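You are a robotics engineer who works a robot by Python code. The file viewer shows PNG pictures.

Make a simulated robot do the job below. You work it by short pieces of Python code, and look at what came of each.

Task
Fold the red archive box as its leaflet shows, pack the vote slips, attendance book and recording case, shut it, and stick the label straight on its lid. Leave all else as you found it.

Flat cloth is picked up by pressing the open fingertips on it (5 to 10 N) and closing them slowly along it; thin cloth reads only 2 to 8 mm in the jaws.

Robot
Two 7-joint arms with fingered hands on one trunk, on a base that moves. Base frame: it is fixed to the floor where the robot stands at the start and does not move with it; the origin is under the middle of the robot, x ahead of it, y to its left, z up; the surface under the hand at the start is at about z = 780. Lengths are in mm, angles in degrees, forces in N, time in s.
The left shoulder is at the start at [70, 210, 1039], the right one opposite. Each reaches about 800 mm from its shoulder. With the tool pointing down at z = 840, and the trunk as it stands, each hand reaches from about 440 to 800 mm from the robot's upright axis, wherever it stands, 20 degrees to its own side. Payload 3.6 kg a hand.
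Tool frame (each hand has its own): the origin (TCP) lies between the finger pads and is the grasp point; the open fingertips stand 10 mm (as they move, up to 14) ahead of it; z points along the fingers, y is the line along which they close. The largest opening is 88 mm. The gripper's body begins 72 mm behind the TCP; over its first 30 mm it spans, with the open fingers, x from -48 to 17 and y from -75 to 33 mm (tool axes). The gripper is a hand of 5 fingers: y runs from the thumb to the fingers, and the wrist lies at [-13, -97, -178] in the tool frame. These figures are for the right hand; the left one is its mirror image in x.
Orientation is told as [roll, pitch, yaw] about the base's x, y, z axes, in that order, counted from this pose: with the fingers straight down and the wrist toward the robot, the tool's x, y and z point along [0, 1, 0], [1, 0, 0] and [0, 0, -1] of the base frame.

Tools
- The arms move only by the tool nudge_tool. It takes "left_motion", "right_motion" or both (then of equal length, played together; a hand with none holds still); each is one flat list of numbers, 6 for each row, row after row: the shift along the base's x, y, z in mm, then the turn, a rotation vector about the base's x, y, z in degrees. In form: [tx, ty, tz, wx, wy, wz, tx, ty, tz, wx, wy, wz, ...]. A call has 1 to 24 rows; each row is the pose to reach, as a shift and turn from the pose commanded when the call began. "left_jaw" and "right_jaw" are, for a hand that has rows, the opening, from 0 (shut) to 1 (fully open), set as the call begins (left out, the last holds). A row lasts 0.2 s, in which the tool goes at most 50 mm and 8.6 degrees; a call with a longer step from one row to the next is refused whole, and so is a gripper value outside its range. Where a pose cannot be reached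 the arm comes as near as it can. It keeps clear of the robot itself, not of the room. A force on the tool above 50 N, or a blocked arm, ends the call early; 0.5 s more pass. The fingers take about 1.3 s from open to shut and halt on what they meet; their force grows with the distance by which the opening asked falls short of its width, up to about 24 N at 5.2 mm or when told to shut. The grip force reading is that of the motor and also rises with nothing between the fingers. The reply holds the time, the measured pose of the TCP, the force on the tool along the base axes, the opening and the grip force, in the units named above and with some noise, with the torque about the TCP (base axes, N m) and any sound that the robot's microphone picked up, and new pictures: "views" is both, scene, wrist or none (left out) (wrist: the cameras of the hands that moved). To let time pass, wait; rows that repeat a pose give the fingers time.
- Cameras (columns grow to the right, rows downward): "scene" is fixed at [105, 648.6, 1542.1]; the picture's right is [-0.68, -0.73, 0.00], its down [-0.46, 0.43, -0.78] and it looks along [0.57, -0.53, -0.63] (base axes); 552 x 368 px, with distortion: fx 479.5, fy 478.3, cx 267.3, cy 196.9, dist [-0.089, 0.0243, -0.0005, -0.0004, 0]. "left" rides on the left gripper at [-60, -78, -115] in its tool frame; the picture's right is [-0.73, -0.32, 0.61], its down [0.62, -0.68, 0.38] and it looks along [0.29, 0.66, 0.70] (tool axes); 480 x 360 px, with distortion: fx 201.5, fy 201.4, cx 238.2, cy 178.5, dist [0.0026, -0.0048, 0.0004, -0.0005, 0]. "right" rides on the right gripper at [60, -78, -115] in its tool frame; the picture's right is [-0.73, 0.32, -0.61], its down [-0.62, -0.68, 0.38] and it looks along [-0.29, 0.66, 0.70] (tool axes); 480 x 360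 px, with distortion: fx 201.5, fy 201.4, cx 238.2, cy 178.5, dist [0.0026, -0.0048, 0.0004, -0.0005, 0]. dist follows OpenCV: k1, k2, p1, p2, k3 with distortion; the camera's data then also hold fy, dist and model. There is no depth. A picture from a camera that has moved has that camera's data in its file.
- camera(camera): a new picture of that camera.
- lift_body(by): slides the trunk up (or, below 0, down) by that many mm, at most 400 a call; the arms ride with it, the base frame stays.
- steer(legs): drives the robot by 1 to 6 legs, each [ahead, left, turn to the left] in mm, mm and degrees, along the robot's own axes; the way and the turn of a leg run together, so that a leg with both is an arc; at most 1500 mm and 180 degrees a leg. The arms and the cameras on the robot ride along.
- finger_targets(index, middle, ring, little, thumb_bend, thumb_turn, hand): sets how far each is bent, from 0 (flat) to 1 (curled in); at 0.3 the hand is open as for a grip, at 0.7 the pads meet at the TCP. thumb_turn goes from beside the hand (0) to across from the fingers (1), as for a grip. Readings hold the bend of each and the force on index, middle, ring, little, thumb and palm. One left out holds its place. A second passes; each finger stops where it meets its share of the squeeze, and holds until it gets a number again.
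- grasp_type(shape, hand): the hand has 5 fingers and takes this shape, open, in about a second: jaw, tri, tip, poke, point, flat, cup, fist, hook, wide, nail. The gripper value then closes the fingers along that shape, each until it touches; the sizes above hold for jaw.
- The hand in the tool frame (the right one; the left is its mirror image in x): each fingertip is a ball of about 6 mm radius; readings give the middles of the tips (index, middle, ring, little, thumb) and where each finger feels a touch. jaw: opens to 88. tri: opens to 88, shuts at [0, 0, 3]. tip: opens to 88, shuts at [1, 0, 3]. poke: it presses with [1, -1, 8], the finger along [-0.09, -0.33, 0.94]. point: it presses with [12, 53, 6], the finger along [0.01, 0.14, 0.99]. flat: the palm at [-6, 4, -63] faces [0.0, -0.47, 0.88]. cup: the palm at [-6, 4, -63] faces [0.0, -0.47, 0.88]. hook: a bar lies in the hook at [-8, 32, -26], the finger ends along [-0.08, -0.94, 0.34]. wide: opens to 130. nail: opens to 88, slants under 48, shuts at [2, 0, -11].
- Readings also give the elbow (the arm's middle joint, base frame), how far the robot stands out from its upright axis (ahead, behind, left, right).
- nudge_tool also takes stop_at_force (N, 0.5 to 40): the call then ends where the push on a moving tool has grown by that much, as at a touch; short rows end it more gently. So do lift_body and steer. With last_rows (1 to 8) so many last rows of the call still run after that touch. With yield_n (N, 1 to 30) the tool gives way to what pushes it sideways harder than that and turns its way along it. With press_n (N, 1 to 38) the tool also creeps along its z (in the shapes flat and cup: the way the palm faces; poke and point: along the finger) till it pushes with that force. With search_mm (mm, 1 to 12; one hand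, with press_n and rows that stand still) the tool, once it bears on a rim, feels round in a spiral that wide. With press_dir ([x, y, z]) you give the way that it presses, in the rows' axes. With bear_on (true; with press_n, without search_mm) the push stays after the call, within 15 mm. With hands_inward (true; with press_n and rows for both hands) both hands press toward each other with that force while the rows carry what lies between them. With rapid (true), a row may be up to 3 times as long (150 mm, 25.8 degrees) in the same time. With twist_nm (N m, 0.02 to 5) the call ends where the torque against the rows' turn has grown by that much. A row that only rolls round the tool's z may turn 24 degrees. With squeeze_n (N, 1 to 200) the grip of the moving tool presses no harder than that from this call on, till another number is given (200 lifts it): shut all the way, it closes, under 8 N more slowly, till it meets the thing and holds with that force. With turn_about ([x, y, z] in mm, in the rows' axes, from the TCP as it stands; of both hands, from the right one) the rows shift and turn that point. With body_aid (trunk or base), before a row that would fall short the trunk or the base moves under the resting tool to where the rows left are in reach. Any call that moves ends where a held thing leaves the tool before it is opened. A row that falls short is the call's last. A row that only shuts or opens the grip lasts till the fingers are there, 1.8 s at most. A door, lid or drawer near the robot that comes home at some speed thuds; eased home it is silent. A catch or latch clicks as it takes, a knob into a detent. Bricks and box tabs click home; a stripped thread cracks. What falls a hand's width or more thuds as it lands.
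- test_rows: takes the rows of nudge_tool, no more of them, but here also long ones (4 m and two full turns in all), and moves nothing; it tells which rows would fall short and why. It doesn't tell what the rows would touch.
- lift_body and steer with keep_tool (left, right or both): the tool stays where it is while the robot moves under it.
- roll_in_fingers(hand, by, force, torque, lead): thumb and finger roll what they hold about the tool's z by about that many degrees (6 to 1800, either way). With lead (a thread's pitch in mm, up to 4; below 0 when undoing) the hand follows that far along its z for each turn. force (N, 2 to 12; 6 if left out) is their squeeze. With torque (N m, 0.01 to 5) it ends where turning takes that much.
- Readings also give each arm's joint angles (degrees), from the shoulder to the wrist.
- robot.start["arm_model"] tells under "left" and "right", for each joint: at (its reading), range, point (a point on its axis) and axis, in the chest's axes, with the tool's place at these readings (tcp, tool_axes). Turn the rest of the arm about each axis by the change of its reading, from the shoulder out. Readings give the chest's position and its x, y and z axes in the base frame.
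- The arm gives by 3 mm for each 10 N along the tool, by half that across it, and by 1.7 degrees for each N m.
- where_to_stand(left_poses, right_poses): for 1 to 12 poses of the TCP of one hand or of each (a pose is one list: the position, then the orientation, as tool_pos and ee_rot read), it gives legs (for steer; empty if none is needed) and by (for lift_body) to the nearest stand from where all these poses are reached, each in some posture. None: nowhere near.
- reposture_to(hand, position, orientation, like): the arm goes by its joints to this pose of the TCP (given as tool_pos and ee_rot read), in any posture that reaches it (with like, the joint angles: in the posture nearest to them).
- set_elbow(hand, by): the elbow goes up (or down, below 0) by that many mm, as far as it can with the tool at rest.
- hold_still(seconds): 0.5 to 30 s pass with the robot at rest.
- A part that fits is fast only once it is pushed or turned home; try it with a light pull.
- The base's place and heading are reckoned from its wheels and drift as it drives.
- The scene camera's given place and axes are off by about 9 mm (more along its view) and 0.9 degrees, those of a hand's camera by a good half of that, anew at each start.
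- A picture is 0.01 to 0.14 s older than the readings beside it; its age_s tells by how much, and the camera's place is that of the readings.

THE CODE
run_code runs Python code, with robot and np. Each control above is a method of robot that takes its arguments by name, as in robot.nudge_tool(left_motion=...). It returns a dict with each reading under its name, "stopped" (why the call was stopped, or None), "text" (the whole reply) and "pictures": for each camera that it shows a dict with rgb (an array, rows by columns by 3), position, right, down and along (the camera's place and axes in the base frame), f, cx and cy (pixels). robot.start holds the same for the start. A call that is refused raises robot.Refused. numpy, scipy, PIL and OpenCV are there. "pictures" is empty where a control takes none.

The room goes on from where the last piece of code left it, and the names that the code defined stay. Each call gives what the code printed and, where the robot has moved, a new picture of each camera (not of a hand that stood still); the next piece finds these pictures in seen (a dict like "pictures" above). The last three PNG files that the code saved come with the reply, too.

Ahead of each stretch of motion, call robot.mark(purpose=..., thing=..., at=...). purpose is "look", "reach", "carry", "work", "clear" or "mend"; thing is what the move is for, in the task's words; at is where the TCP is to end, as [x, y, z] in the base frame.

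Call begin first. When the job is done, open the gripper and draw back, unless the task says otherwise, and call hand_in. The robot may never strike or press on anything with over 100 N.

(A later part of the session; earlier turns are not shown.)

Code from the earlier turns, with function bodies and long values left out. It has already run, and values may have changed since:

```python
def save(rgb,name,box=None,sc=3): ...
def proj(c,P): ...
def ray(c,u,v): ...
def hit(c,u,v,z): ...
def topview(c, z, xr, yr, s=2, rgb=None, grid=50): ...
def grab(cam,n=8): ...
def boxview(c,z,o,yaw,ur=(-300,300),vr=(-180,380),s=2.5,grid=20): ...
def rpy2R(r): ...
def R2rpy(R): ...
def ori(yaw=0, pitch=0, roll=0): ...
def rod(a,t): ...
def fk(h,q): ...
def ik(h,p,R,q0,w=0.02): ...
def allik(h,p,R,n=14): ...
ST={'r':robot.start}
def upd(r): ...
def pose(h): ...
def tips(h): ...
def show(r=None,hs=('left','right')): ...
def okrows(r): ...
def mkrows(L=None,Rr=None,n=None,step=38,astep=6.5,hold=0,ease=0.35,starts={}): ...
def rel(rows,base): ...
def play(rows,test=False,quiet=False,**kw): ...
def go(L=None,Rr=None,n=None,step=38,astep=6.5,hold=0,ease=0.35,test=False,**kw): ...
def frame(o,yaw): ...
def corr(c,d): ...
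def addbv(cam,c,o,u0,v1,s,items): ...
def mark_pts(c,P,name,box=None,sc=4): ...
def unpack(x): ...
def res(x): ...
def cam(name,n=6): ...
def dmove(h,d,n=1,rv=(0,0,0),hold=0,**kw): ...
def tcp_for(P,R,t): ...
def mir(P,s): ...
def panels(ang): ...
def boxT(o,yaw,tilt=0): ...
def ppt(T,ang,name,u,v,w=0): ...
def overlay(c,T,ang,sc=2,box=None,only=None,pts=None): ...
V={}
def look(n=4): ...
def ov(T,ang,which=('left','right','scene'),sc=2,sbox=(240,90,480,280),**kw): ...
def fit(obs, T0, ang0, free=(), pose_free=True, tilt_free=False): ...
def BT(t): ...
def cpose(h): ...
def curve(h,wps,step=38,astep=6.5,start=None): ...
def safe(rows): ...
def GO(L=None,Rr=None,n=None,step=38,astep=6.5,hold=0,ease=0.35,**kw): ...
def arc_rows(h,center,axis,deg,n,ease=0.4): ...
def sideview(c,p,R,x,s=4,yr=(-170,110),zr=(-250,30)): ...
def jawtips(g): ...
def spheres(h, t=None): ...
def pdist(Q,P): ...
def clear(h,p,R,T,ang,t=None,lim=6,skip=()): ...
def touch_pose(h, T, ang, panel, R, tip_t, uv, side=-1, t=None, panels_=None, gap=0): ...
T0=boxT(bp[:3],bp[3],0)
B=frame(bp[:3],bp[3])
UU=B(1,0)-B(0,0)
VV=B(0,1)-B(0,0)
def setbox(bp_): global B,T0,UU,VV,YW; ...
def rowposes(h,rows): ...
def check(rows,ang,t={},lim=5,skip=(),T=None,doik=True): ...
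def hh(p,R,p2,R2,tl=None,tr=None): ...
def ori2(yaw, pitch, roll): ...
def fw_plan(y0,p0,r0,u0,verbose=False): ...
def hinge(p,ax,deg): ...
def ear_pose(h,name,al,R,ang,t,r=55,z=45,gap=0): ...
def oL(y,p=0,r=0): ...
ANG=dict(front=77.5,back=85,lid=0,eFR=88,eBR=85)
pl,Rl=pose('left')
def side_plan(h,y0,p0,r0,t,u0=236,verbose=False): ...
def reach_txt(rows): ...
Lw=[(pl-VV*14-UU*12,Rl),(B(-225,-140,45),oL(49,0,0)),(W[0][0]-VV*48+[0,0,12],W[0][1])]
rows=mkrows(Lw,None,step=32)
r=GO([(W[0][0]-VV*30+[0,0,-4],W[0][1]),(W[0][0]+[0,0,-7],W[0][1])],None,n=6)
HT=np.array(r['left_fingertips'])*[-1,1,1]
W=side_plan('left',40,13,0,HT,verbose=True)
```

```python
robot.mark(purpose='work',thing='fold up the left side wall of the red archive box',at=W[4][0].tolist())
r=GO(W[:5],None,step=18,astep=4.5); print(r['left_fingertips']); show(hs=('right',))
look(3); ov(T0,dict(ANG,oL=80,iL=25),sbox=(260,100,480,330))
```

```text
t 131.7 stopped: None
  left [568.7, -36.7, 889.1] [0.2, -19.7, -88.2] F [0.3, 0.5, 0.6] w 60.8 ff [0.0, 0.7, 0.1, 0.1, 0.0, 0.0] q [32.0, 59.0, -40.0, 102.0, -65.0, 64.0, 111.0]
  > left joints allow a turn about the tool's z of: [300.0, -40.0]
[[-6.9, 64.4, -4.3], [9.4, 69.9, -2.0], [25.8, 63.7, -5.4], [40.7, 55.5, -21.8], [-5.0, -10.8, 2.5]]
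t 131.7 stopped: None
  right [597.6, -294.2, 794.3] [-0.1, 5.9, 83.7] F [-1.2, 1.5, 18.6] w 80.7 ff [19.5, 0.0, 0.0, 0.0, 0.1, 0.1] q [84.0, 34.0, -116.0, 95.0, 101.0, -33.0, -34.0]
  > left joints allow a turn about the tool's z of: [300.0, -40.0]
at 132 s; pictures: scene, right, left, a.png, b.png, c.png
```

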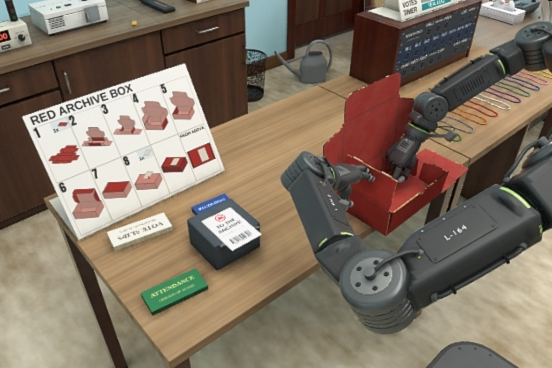

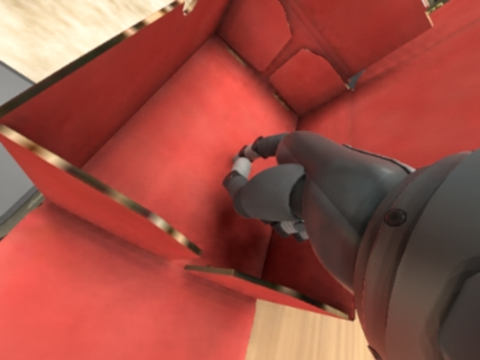

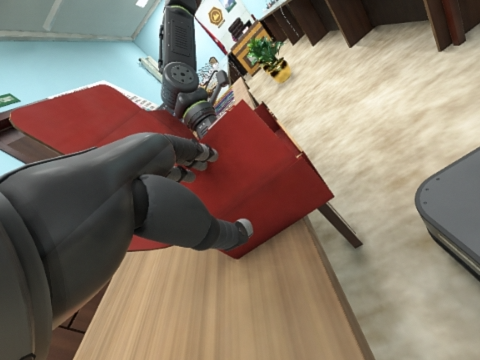

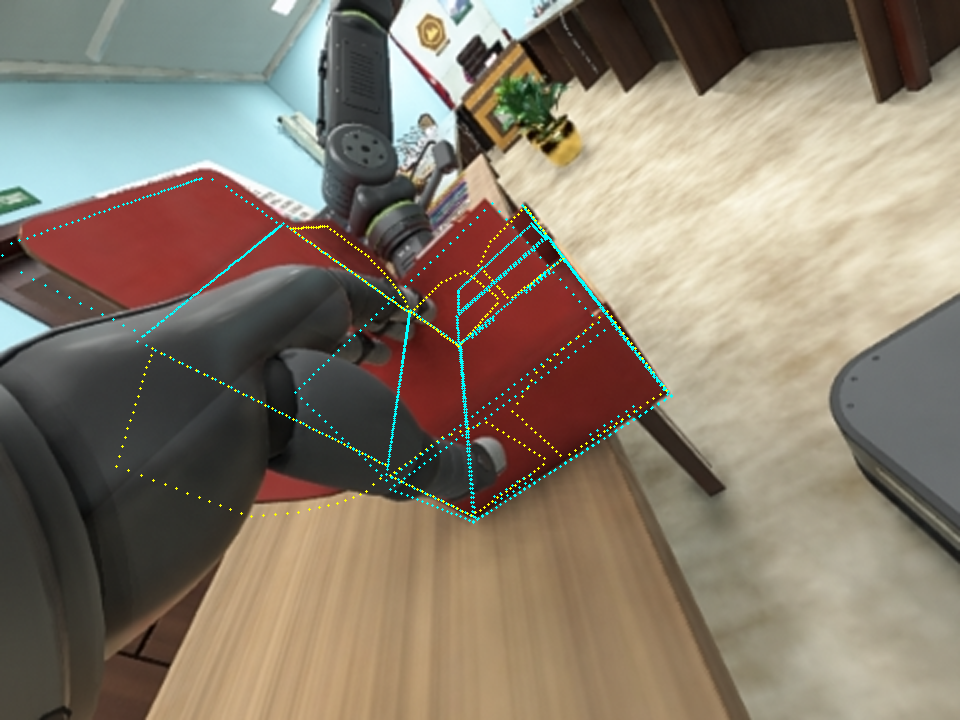

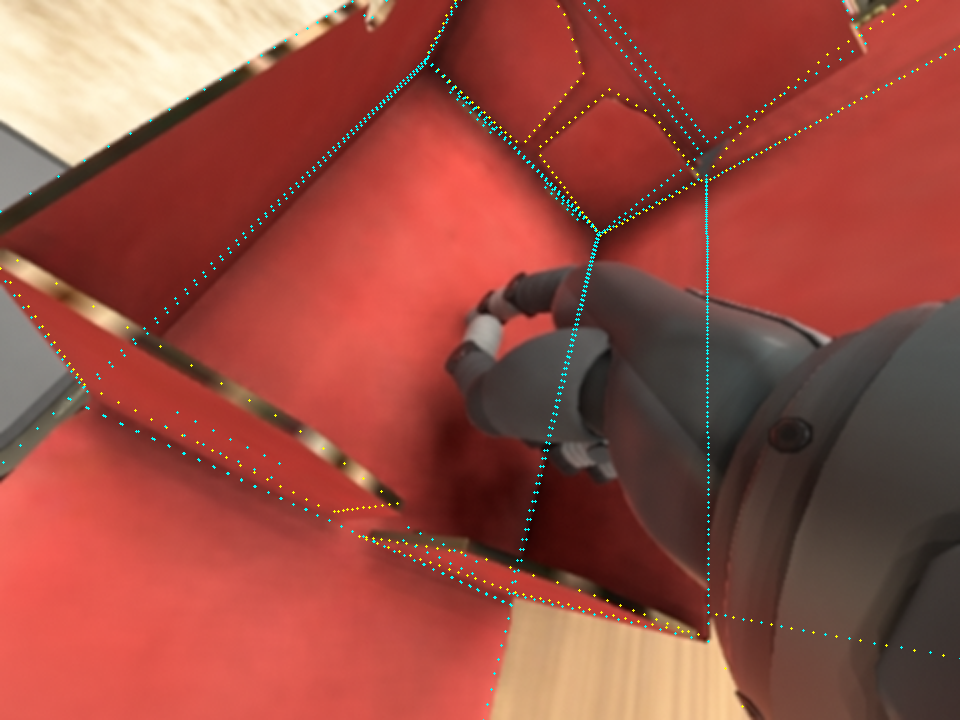

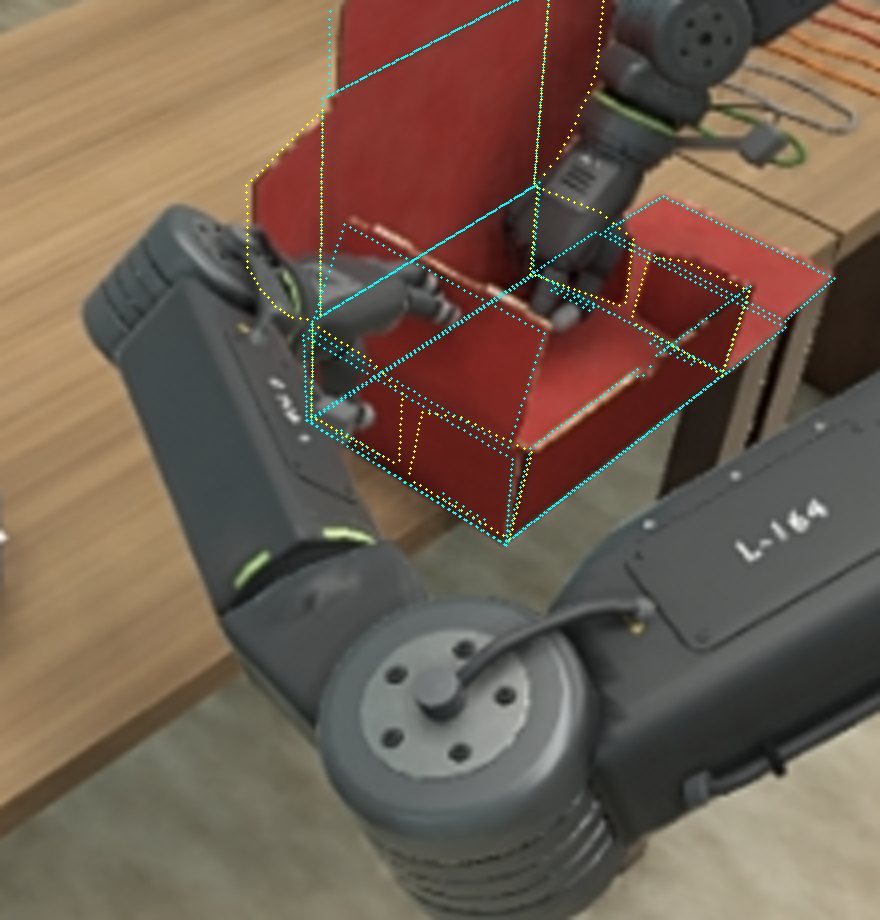

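```python
print(ST['r']['left_elbow'])
r=upd(robot.finger_targets(hand='left',index=0.27,middle=0.28,ring=0.27,little=0.25)); print(r['left_fingertips'],r['left_bend'],r['left_finger forces'])
HT=np.array(r['left_fingertips'])*[-1,1,1]; TM=np.array(r['left_fingertips'][1]); TT=np.array(r['left_fingertips'][4])
Rs=oL(88,20,0); W2=[]
for be,uu in ((25,250),(55,250),(80,248)):
    a=dict(ANG,oL=89,iL=be); p=touch_pose('left',T0,a,'iL',Rs,TM,(-uu,2),t=HT); W2.append((p,Rs)); print(be,p.round(),clear('left',p,Rs,T0,a,t=HT,lim=10))
for zt,be in ((48,100),(26,122)):
    p=tcp_for(B(-127.0,-12,zt),Rs,TT); W2.append((p,Rs)); print(zt,p.round(),clear('left',p,Rs,T0,dict(ANG,oL=90,iL=be),t=HT,lim=10),round(hh(p,Rs,*pose('right'))))
print(reach_txt(mkrows(W2,None,step=14)))
print(clear('right',*pose('right'),T0,dict(ANG,oL=90,iL=90),lim=60,skip=('base','back','lid','front','dR','eBR','eFR','oR','iR')))
```

```text
[312.3, 239.9, 1028.0]
[[-4.9, 52.6, 0.5], [8.9, 52.5, 3.0], [23.9, 53.8, 0.0], [37.9, 51.9, -19.2], [-5.0, -10.8, 2.5]] [0.28, 0.27, 0.27, 0.25, 0.68, 0.99] [0.0, 0.7, 0.1, 0.1, 0.0, 0.0]
25 [574. -63. 896.] ['iL:mT+0@(-250,2,-8)']
55 [573. -87. 882.] ['iL:mT+0@(-250,2,-8)']
80 [573. -98. 861.] ['eFL:tT+9@(-181,-148,-11)', 'oL:tT+1@(-193,-13,-10)', 'iL:mT+0@(-248,2,-8)']
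48 [574. -99. 836.] ['eFL:tT+1@(-181,-123,-10)', 'oL:tT+1@(-168,-12,-10)', 'iL:mT-7@(-246,3,-1)'] 84
26 [574. -99. 814.] ['eFL:tT+1@(-180,-101,-10)', 'oL:tT+1@(-146,-12,-10)', 'iL:mT-6@(-253,3,-0)'] 79
every row is in reach
['tuck:wrist+43@(156,270,70)', 'table:iT+2']
at 133 s; pictures: scene, right, left
```

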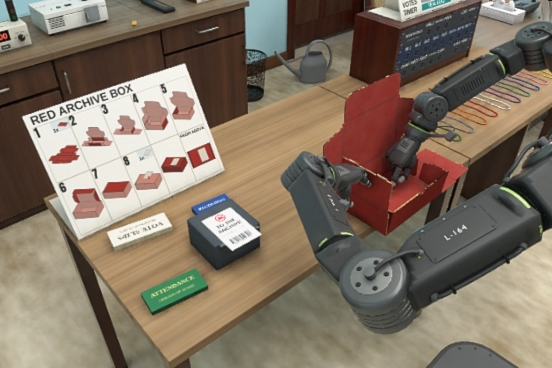

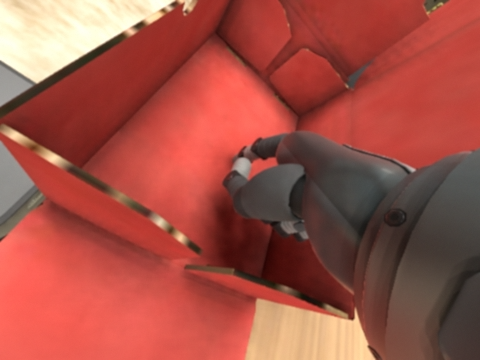

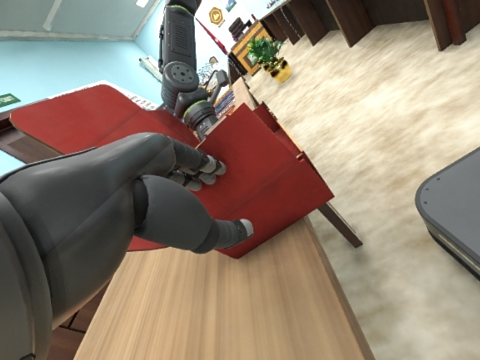

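```python
W2=[(tcp_for(B(u,-12,z),Rs,TT),Rs) for u,z in ((-160,96),(-148,82),(-143,60),(-132,48),(-127.5,38),(-127.5,27))]
robot.mark(purpose='work',thing='roll the left inner wall over the ears',at=W2[-1][0].tolist())
r=GO(W2,None,step=9,hold=1); print(r['left_fingertips']); show(hs=('right',))
look(3); ov(T0,dict(ANG,oL=89,iL=128),sbox=(260,100,480,330))
```

```text
t 136.6 stopped: None
  left [573.4, -99.8, 816.5] [0.0, -20.5, -89.9] F [0.5, -1.4, 2.5] w 47.2 ff [2.4, 0.7, 0.1, 0.0, 0.0, 0.1] q [31.0, 47.0, -47.0, 95.0, -72.0, 60.0, 107.0]
  > left joints allow a turn about the tool's z of: [260.0, -40.0]
[[-4.9, 51.2, 2.1], [10.9, 52.7, 3.1], [22.6, 52.0, -0.4], [37.9, 51.9, -19.2], [-5.0, -10.8, 2.5]]
t 136.6 stopped: None
  right [598.2, -293.4, 793.4] [-0.1, 5.9, 83.7] F [-1.1, 2.0, 16.9] w 0.0 ff [17.6, 0.1, 0.0, 0.1, 0.0, 0.0] q [84.0, 34.0, -116.0, 95.0, 101.0, -33.0, -34.0]
  > left joints allow a turn about the tool's z of: [260.0, -40.0]
at 137 s; pictures: scene, left, a.png, b.png, c.png
```

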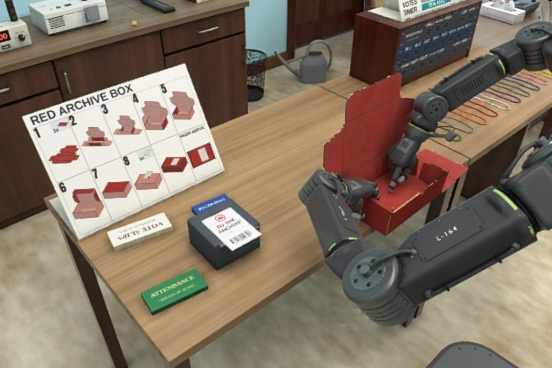

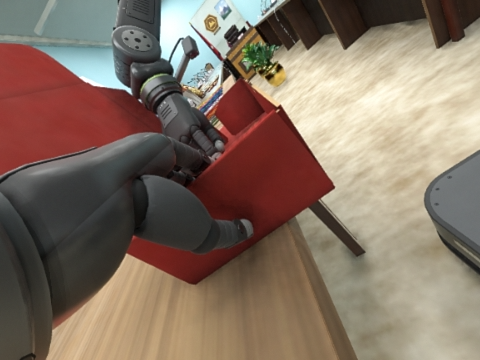

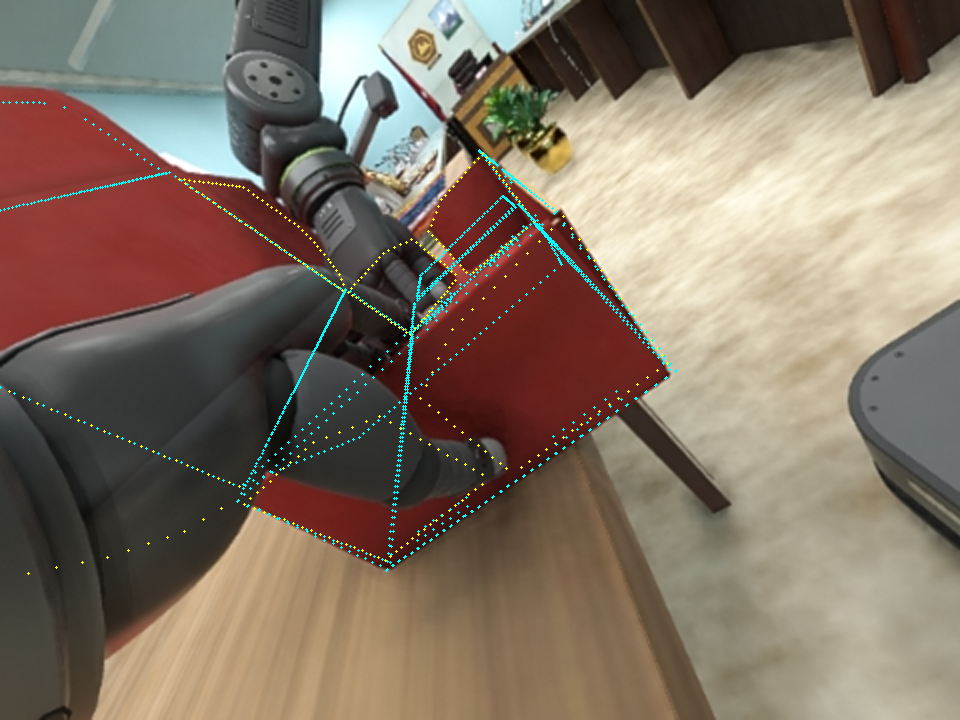

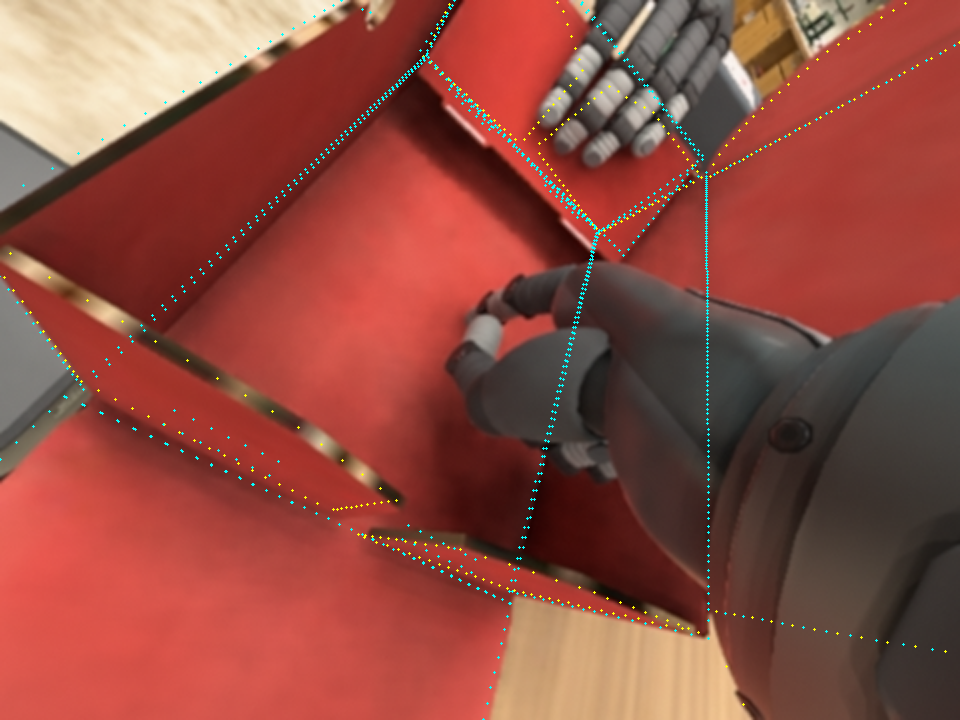

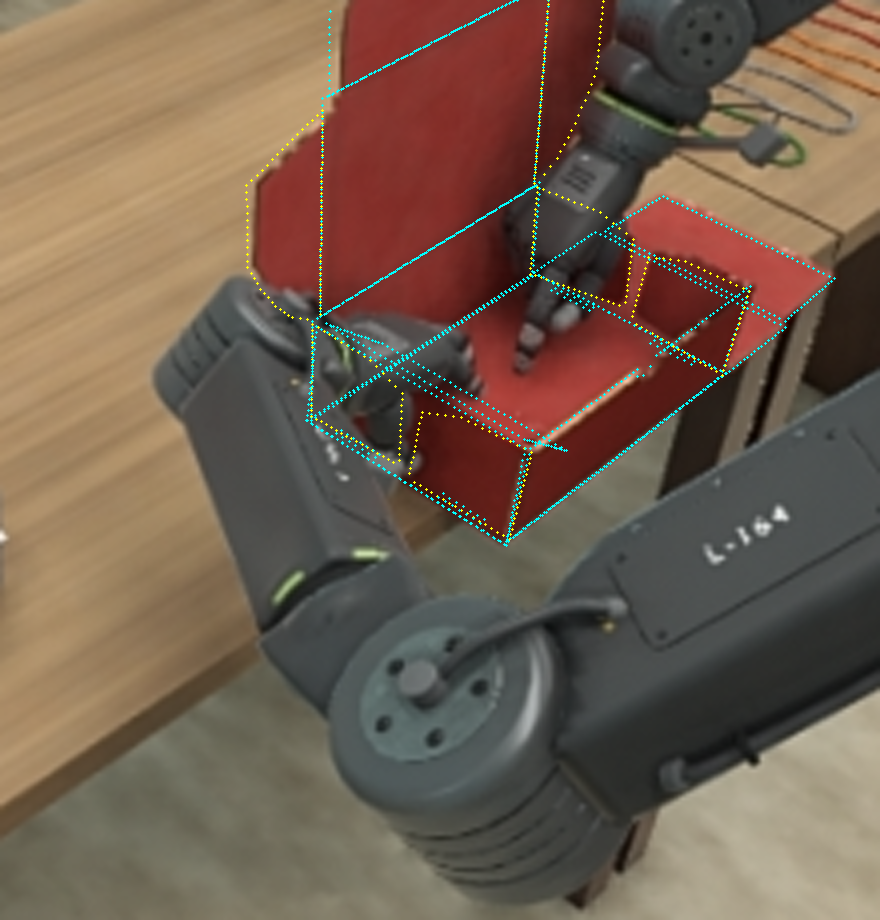

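```python
Rs2=oL(88,10,0); p2=tcp_for(B(-129.0,-12,22),Rs2,TT)
rows=mkrows([(p2,Rs2)],None,n=7,hold=3)
r=play(safe(rows),left_jaw=0.0,squeeze_n=16); print(r['left_fingertips'],r['left_finger_force']); show(hs=('right',))
look(3); ov(T0,dict(ANG,oL=90,iL=180),sbox=(260,100,480,330))
```

```text
t 139.6 stopped: None
  left [574.5, -91.8, 809.4] [0.2, -9.5, -90.2] F [-0.1, 6.1, 2.8] w 38.9 ff [2.1, 0.5, 0.0, 0.6, 9.3, 0.1] q [36.0, 48.0, -53.0, 98.0, -84.0, 61.0, 118.0]
  > left joints allow a turn about the tool's z of: [270.0, -70.0]
[[-5.5, 40.7, 4.5], [8.7, 41.9, 4.1], [22.6, 45.6, 0.8], [36.1, 42.5, -12.9], [0.2, 1.9, 0.0]] 16.1
t 139.6 stopped: None
  right [597.9, -293.9, 793.6] [-0.1, 6.0, 83.7] F [0.1, 3.0, 18.3] w 80.6 ff [18.2, 0.1, 0.1, 0.0, 0.0, 0.0] q [84.0, 34.0, -116.0, 95.0, 101.0, -33.0, -34.0]
  > left joints allow a turn about the tool's z of: [270.0, -70.0]
at 140 s; pictures: scene, right, left, a.png, b.png, c.png
```

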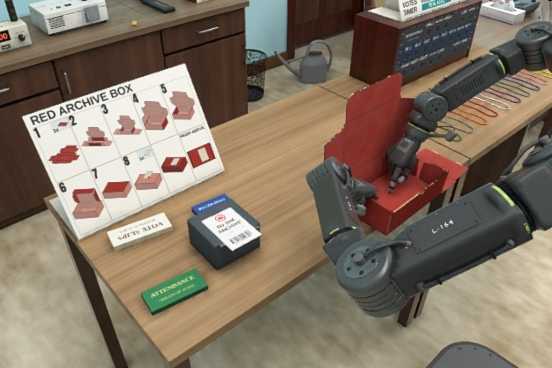

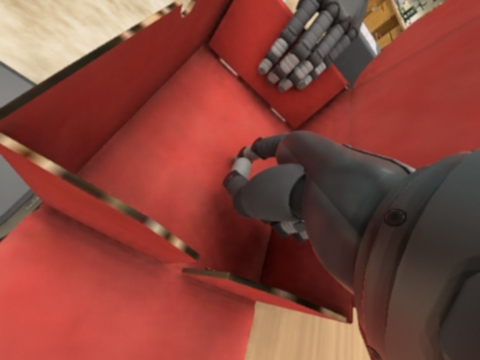

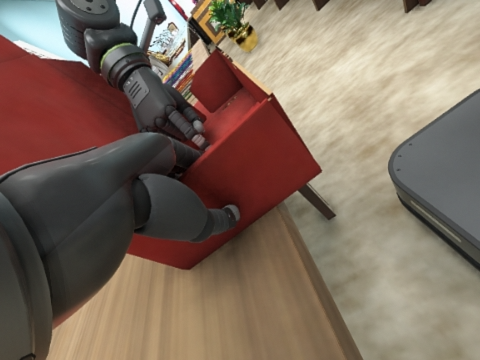

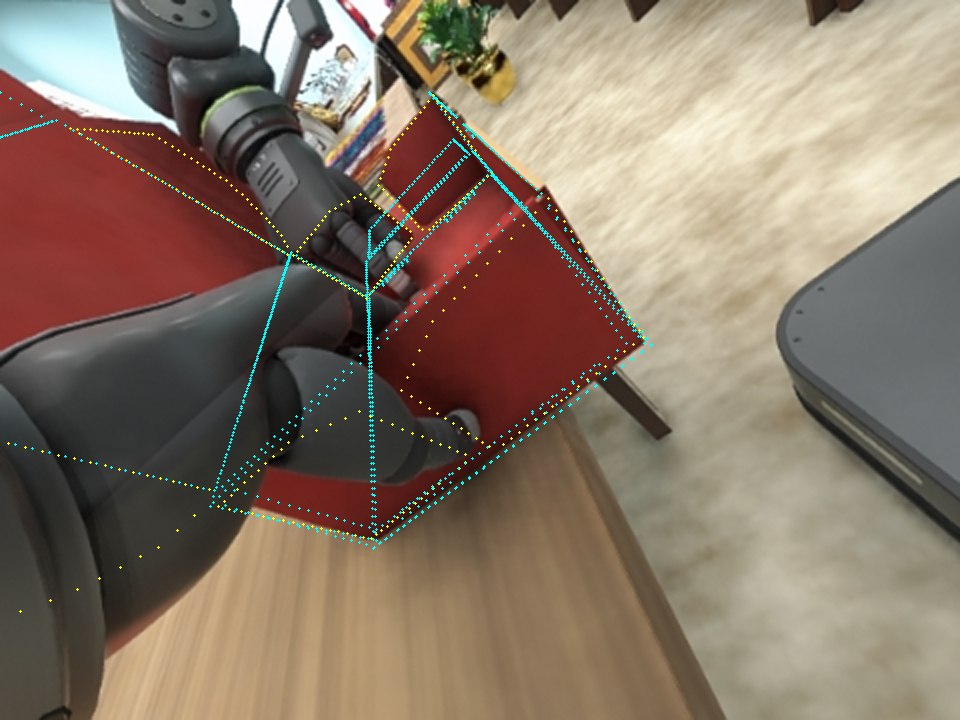

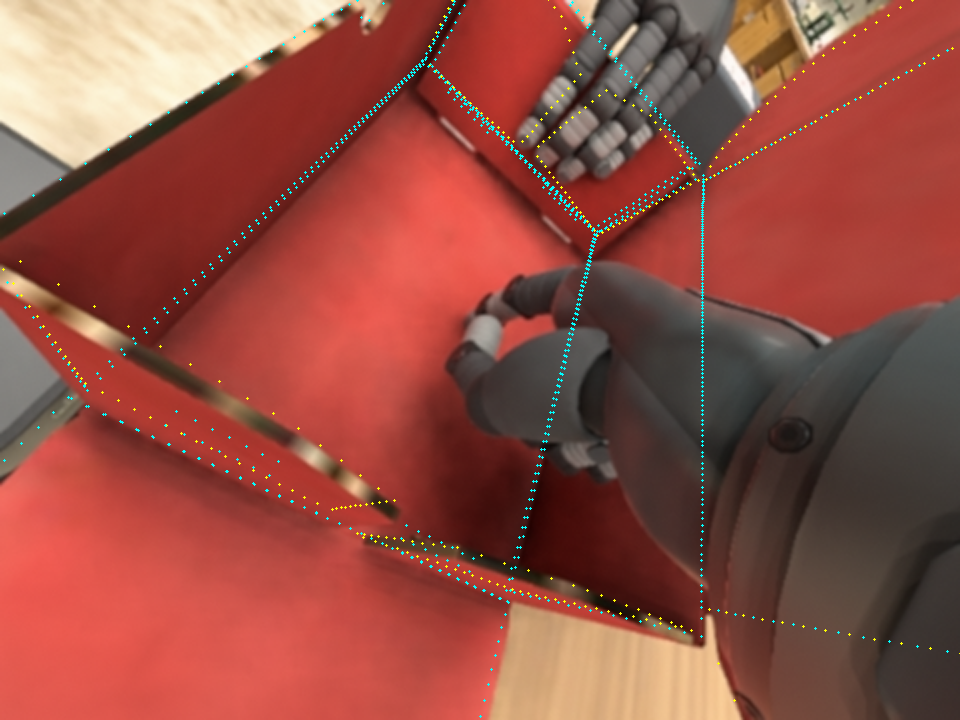

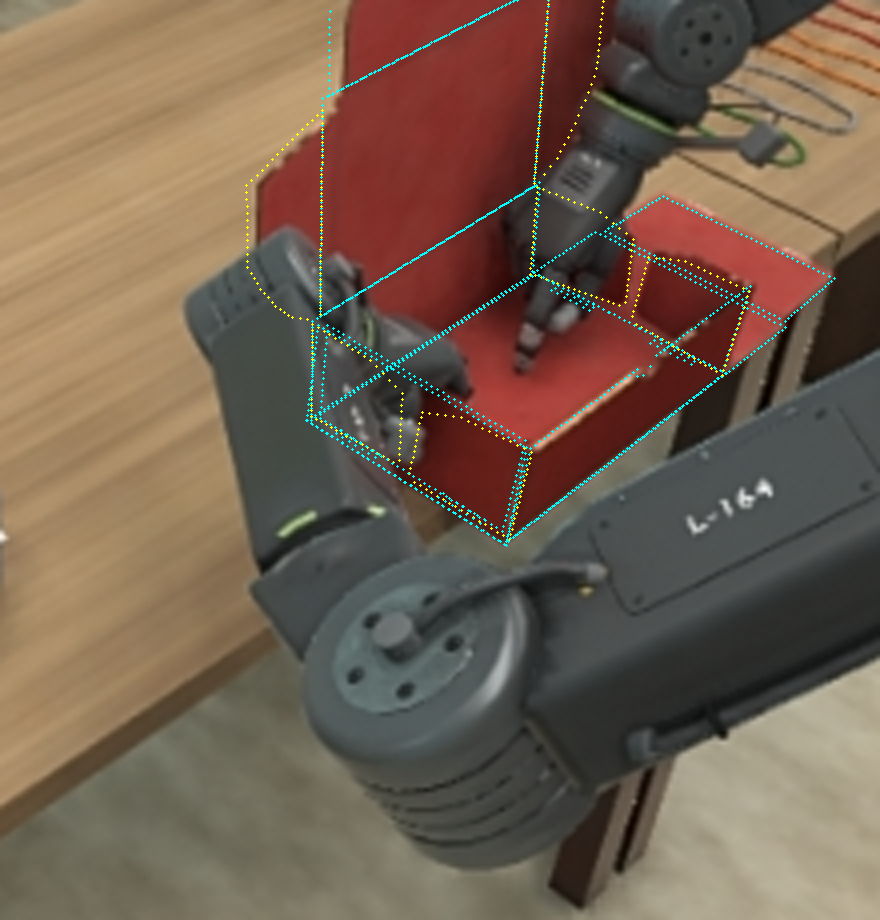

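```python
r=upd(robot.finger_targets(hand='left',index=0.68,middle=0.68,ring=0.68,little=0.62)); show(); print(r['left_fingertips'],r['left_bend'])
print(r['text'][-400:])
look(3); ov(T0,dict(ANG,oL=90,iL=180),which=('right',),sc=3)
```

```text
t 141.3 stopped: None
  left [573.0, -95.0, 809.1] [0.1, -9.6, -90.8] F [-2.9, 1.7, 4.5] w 20.4 ff [0.0, 2.6, 5.7, 2.6, 11.6, 0.0] q [37.0, 47.0, -53.0, 98.0, -84.0, 61.0, 118.0]
  right [597.8, -293.4, 793.7] [-0.1, 6.0, 83.7] F [0.2, 0.9, 17.6] w 80.6 ff [17.9, 0.1, 0.0, 0.1, 0.0, 0.1] q [84.0, 34.0, -116.0, 95.0, 101.0, -33.0, -34.0]
[[-4.8, 35.7, 4.6], [13.7, 34.3, 6.7], [27.9, 31.7, 0.5], [37.6, 37.9, -10.8], [0.7, 1.0, 1.0]] [0.41, 0.43, 0.46, 0.42, 0.78, 1.0]
ght_touch: [[11.4, 57.2, 2.9], -, -, -, -]
right_joint angles: [84.0, 34.5, -116.3, 94.6, 101.0, -33.0, -34.1]
right_elbow: [459.6, -586.4, 1123.8]
trunk travel left (down, up): [-703.0, 237.0]
robot x, y, heading: [131.4, -220.9, -0.1]
stands out: [528.0, 267.0, 499.0, 438.0]
chest position: [128.8, -221.4, 1165.6]
chest axes: [[1.0, -0.004, 0.0002], [0.004, 1.0, -0.0007], [-0.0001, 0.0007, 1.0]]
at 141 s; pictures: scene, left, a.png
```

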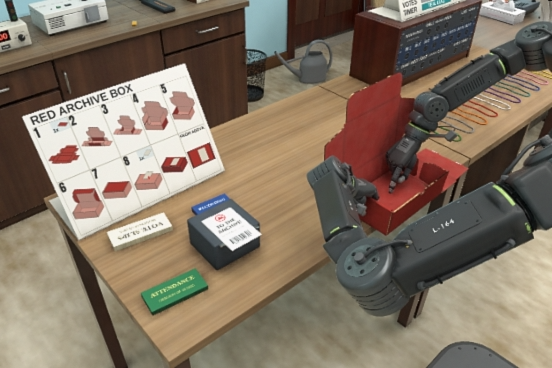

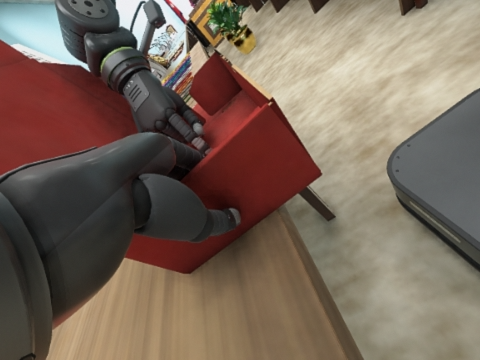

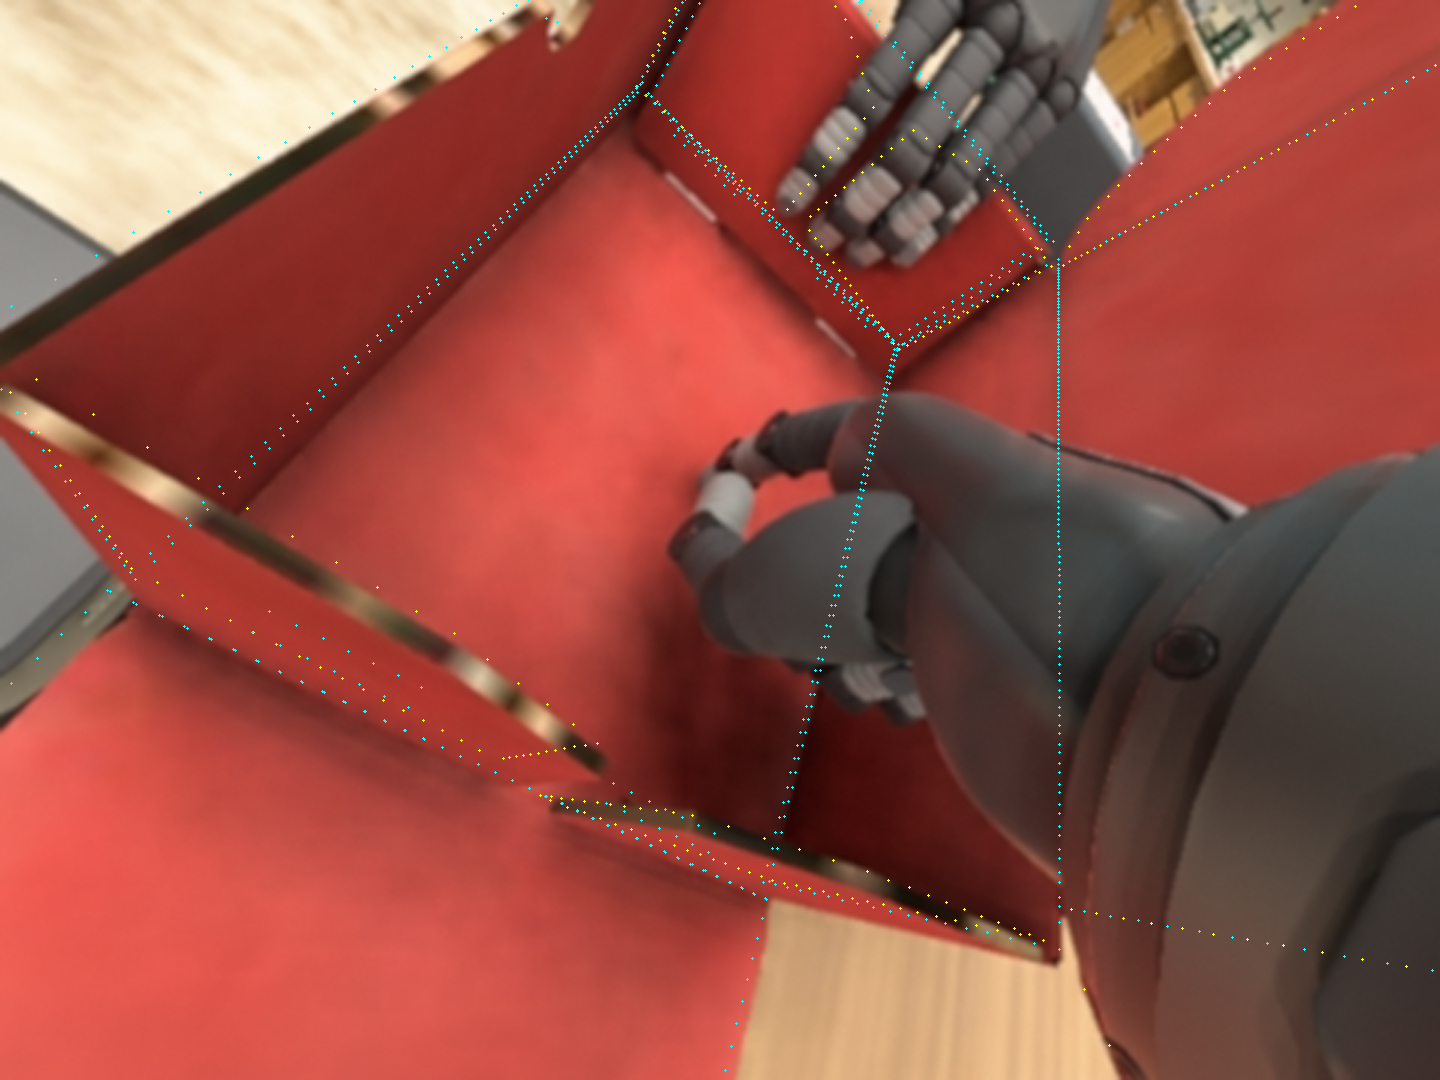

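```python
r=dmove('left',(0,0,2),n=1,hold=1,squeeze_n=200)
r=upd(robot.finger_targets(hand='left',index=0.72,middle=0.72,ring=0.72,little=0.66)); show(); print(r['left_fingertips'],r['left_bend'])
print([l for l in r['text'].split('\n') if 'touch' in l or 'sound' in l or 'heard' in l])
look(3); ov(T0,dict(ANG,oL=90,iL=180),which=('right',),sc=3)
```

```text
t 142.0 stopped: None
  left [572.9, -94.9, 809.3] [0.1, -9.6, -90.7] F [-3.2, 1.5, 1.7] w 20.4 ff [0.1, 2.6, 6.1, 0.2, 10.1, 0.0] q [37.0, 47.0, -53.0, 98.0, -84.0, 61.0, 118.0]
  > left joints allow a turn about the tool's z of: [270.0, -70.0]
t 143.0 stopped: None
  left [574.1, -97.1, 813.8] [0.3, -9.7, -90.3] F [3.3, -3.8, 2.2] w 16.6 ff [8.5, 2.1, 4.3, 1.0, 13.0, 0.1] q [37.0, 47.0, -53.0, 98.0, -84.0, 61.0, 119.0]
  right [598.2, -295.8, 791.8] [0.0, 5.8, 83.7] F [-0.8, 0.2, 16.7] w 80.7 ff [17.8, 0.0, 0.0, 0.0, 0.0, 0.0] q [84.0, 35.0, -116.0, 95.0, 101.0, -33.0, -34.0]
[[-8.8, 29.5, 4.9], [9.8, 29.9, 6.3], [24.0, 29.4, 1.6], [37.9, 33.6, -10.4], [-0.1, -1.2, 2.9]] [0.47, 0.46, 0.49, 0.45, 0.77, 1.0]
['left_touch: [[-8.6, 25.6, 5.5], [10.2, 25.9, 7.7], [22.6, 24.6, 1.7], [38.4, 19.3, -36.1], [-0.1, 3.1, 1.7]]', 'right_touch: [[11.3, 57.8, 3.8], -, -, -, -]']
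at 143 s; pictures: scene, left, a.png
```

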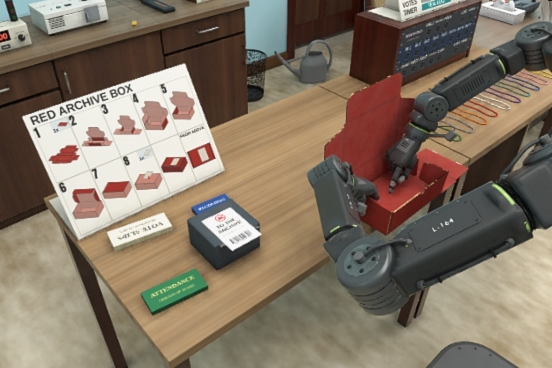

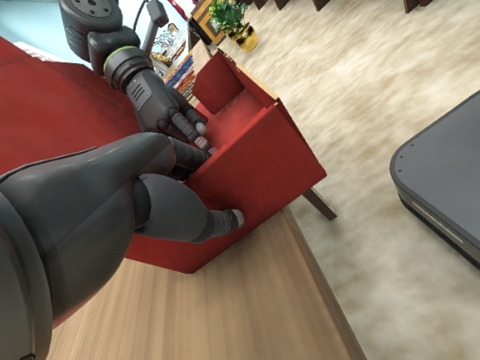

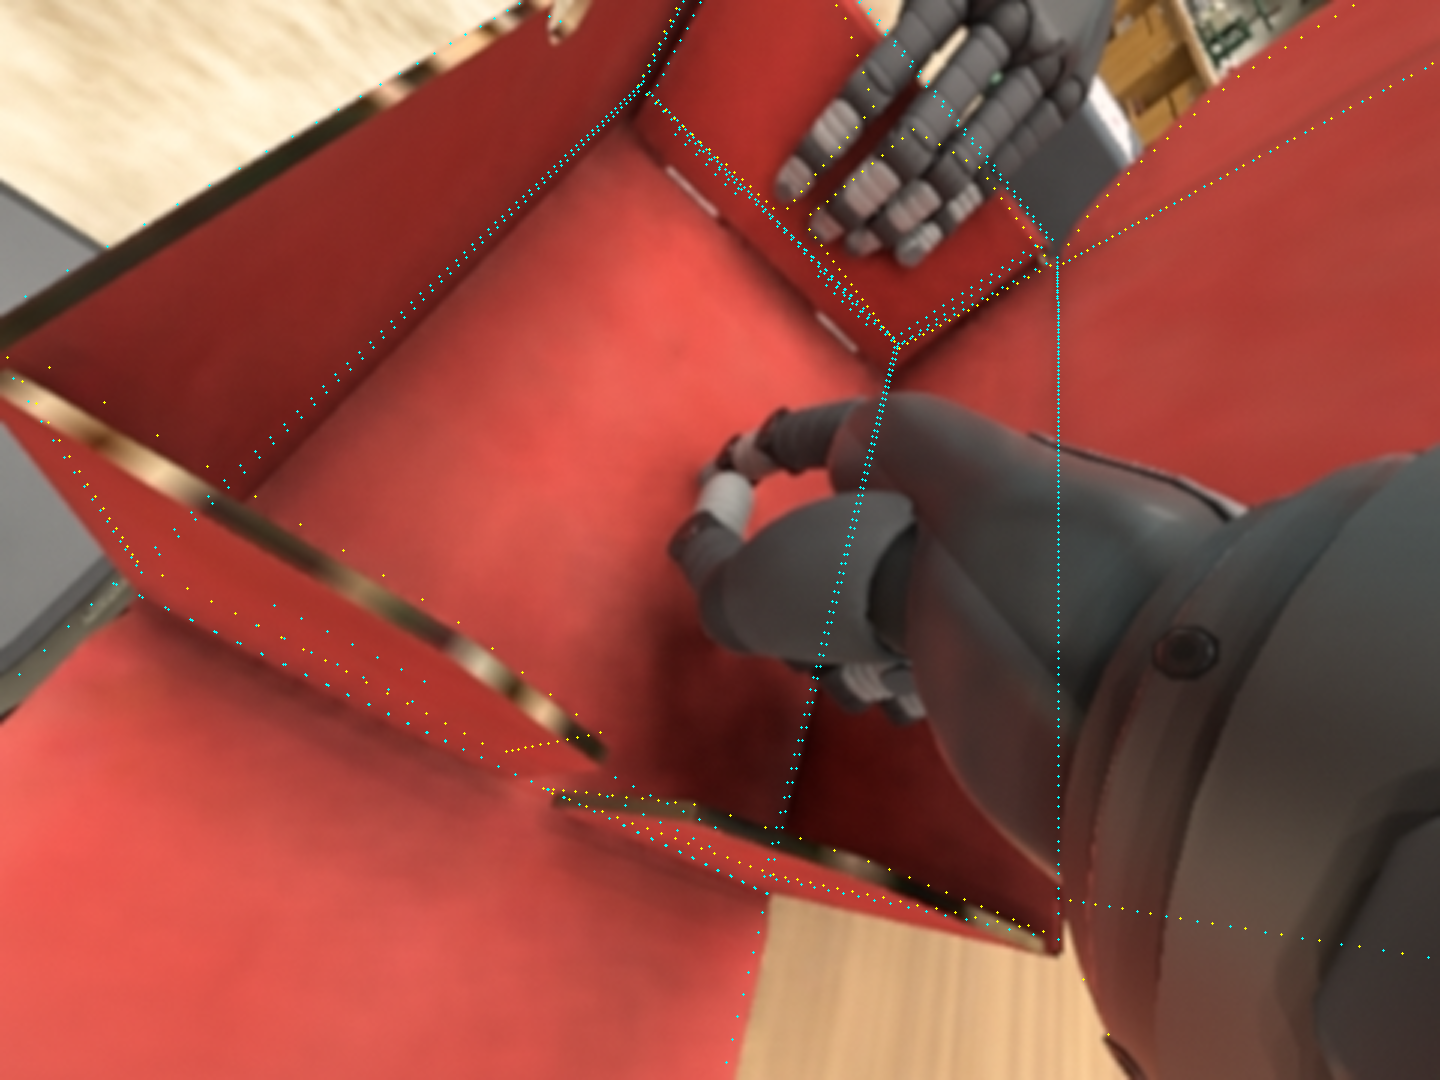

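```python
look(10)
def br(im,g=1.5): return np.clip(im.astype(float)*g,0,255).astype(np.uint8)
save(br(V['right']['rgb'],1.25),'a.png',(195,0,365,140),9)
save(br(V['left']['rgb'],1.9),'b.png',(170,40,340,280),5)
save(br(V['scene']['rgb'],1.3),'c.png',(330,150,440,250),11)
Ti=np.linalg.inv(T0)
print((Ti@np.c_[tips('left'),np.ones(5)].T).T[:,:3].round(1))
for uv in ((229,64),(277,110),(212,40)): print((Ti@np.r_[hit(V['right'],*uv,783),1])[:3].round(1))
```

```text
[[ -90.   -15.1   31.6]
 [ -89.6    3.6   30.4]
 [ -91.1   17.7   35. ]
 [ -89.1   31.6   47.6]
 [-120.7   -6.7   28.4]]
[-85.6 -38.8   0.7]
[-86.   39.5   0.7]
[-96.5 -67.8   0.7]
at 143 s; pictures: a.png, b.png, c.png
```

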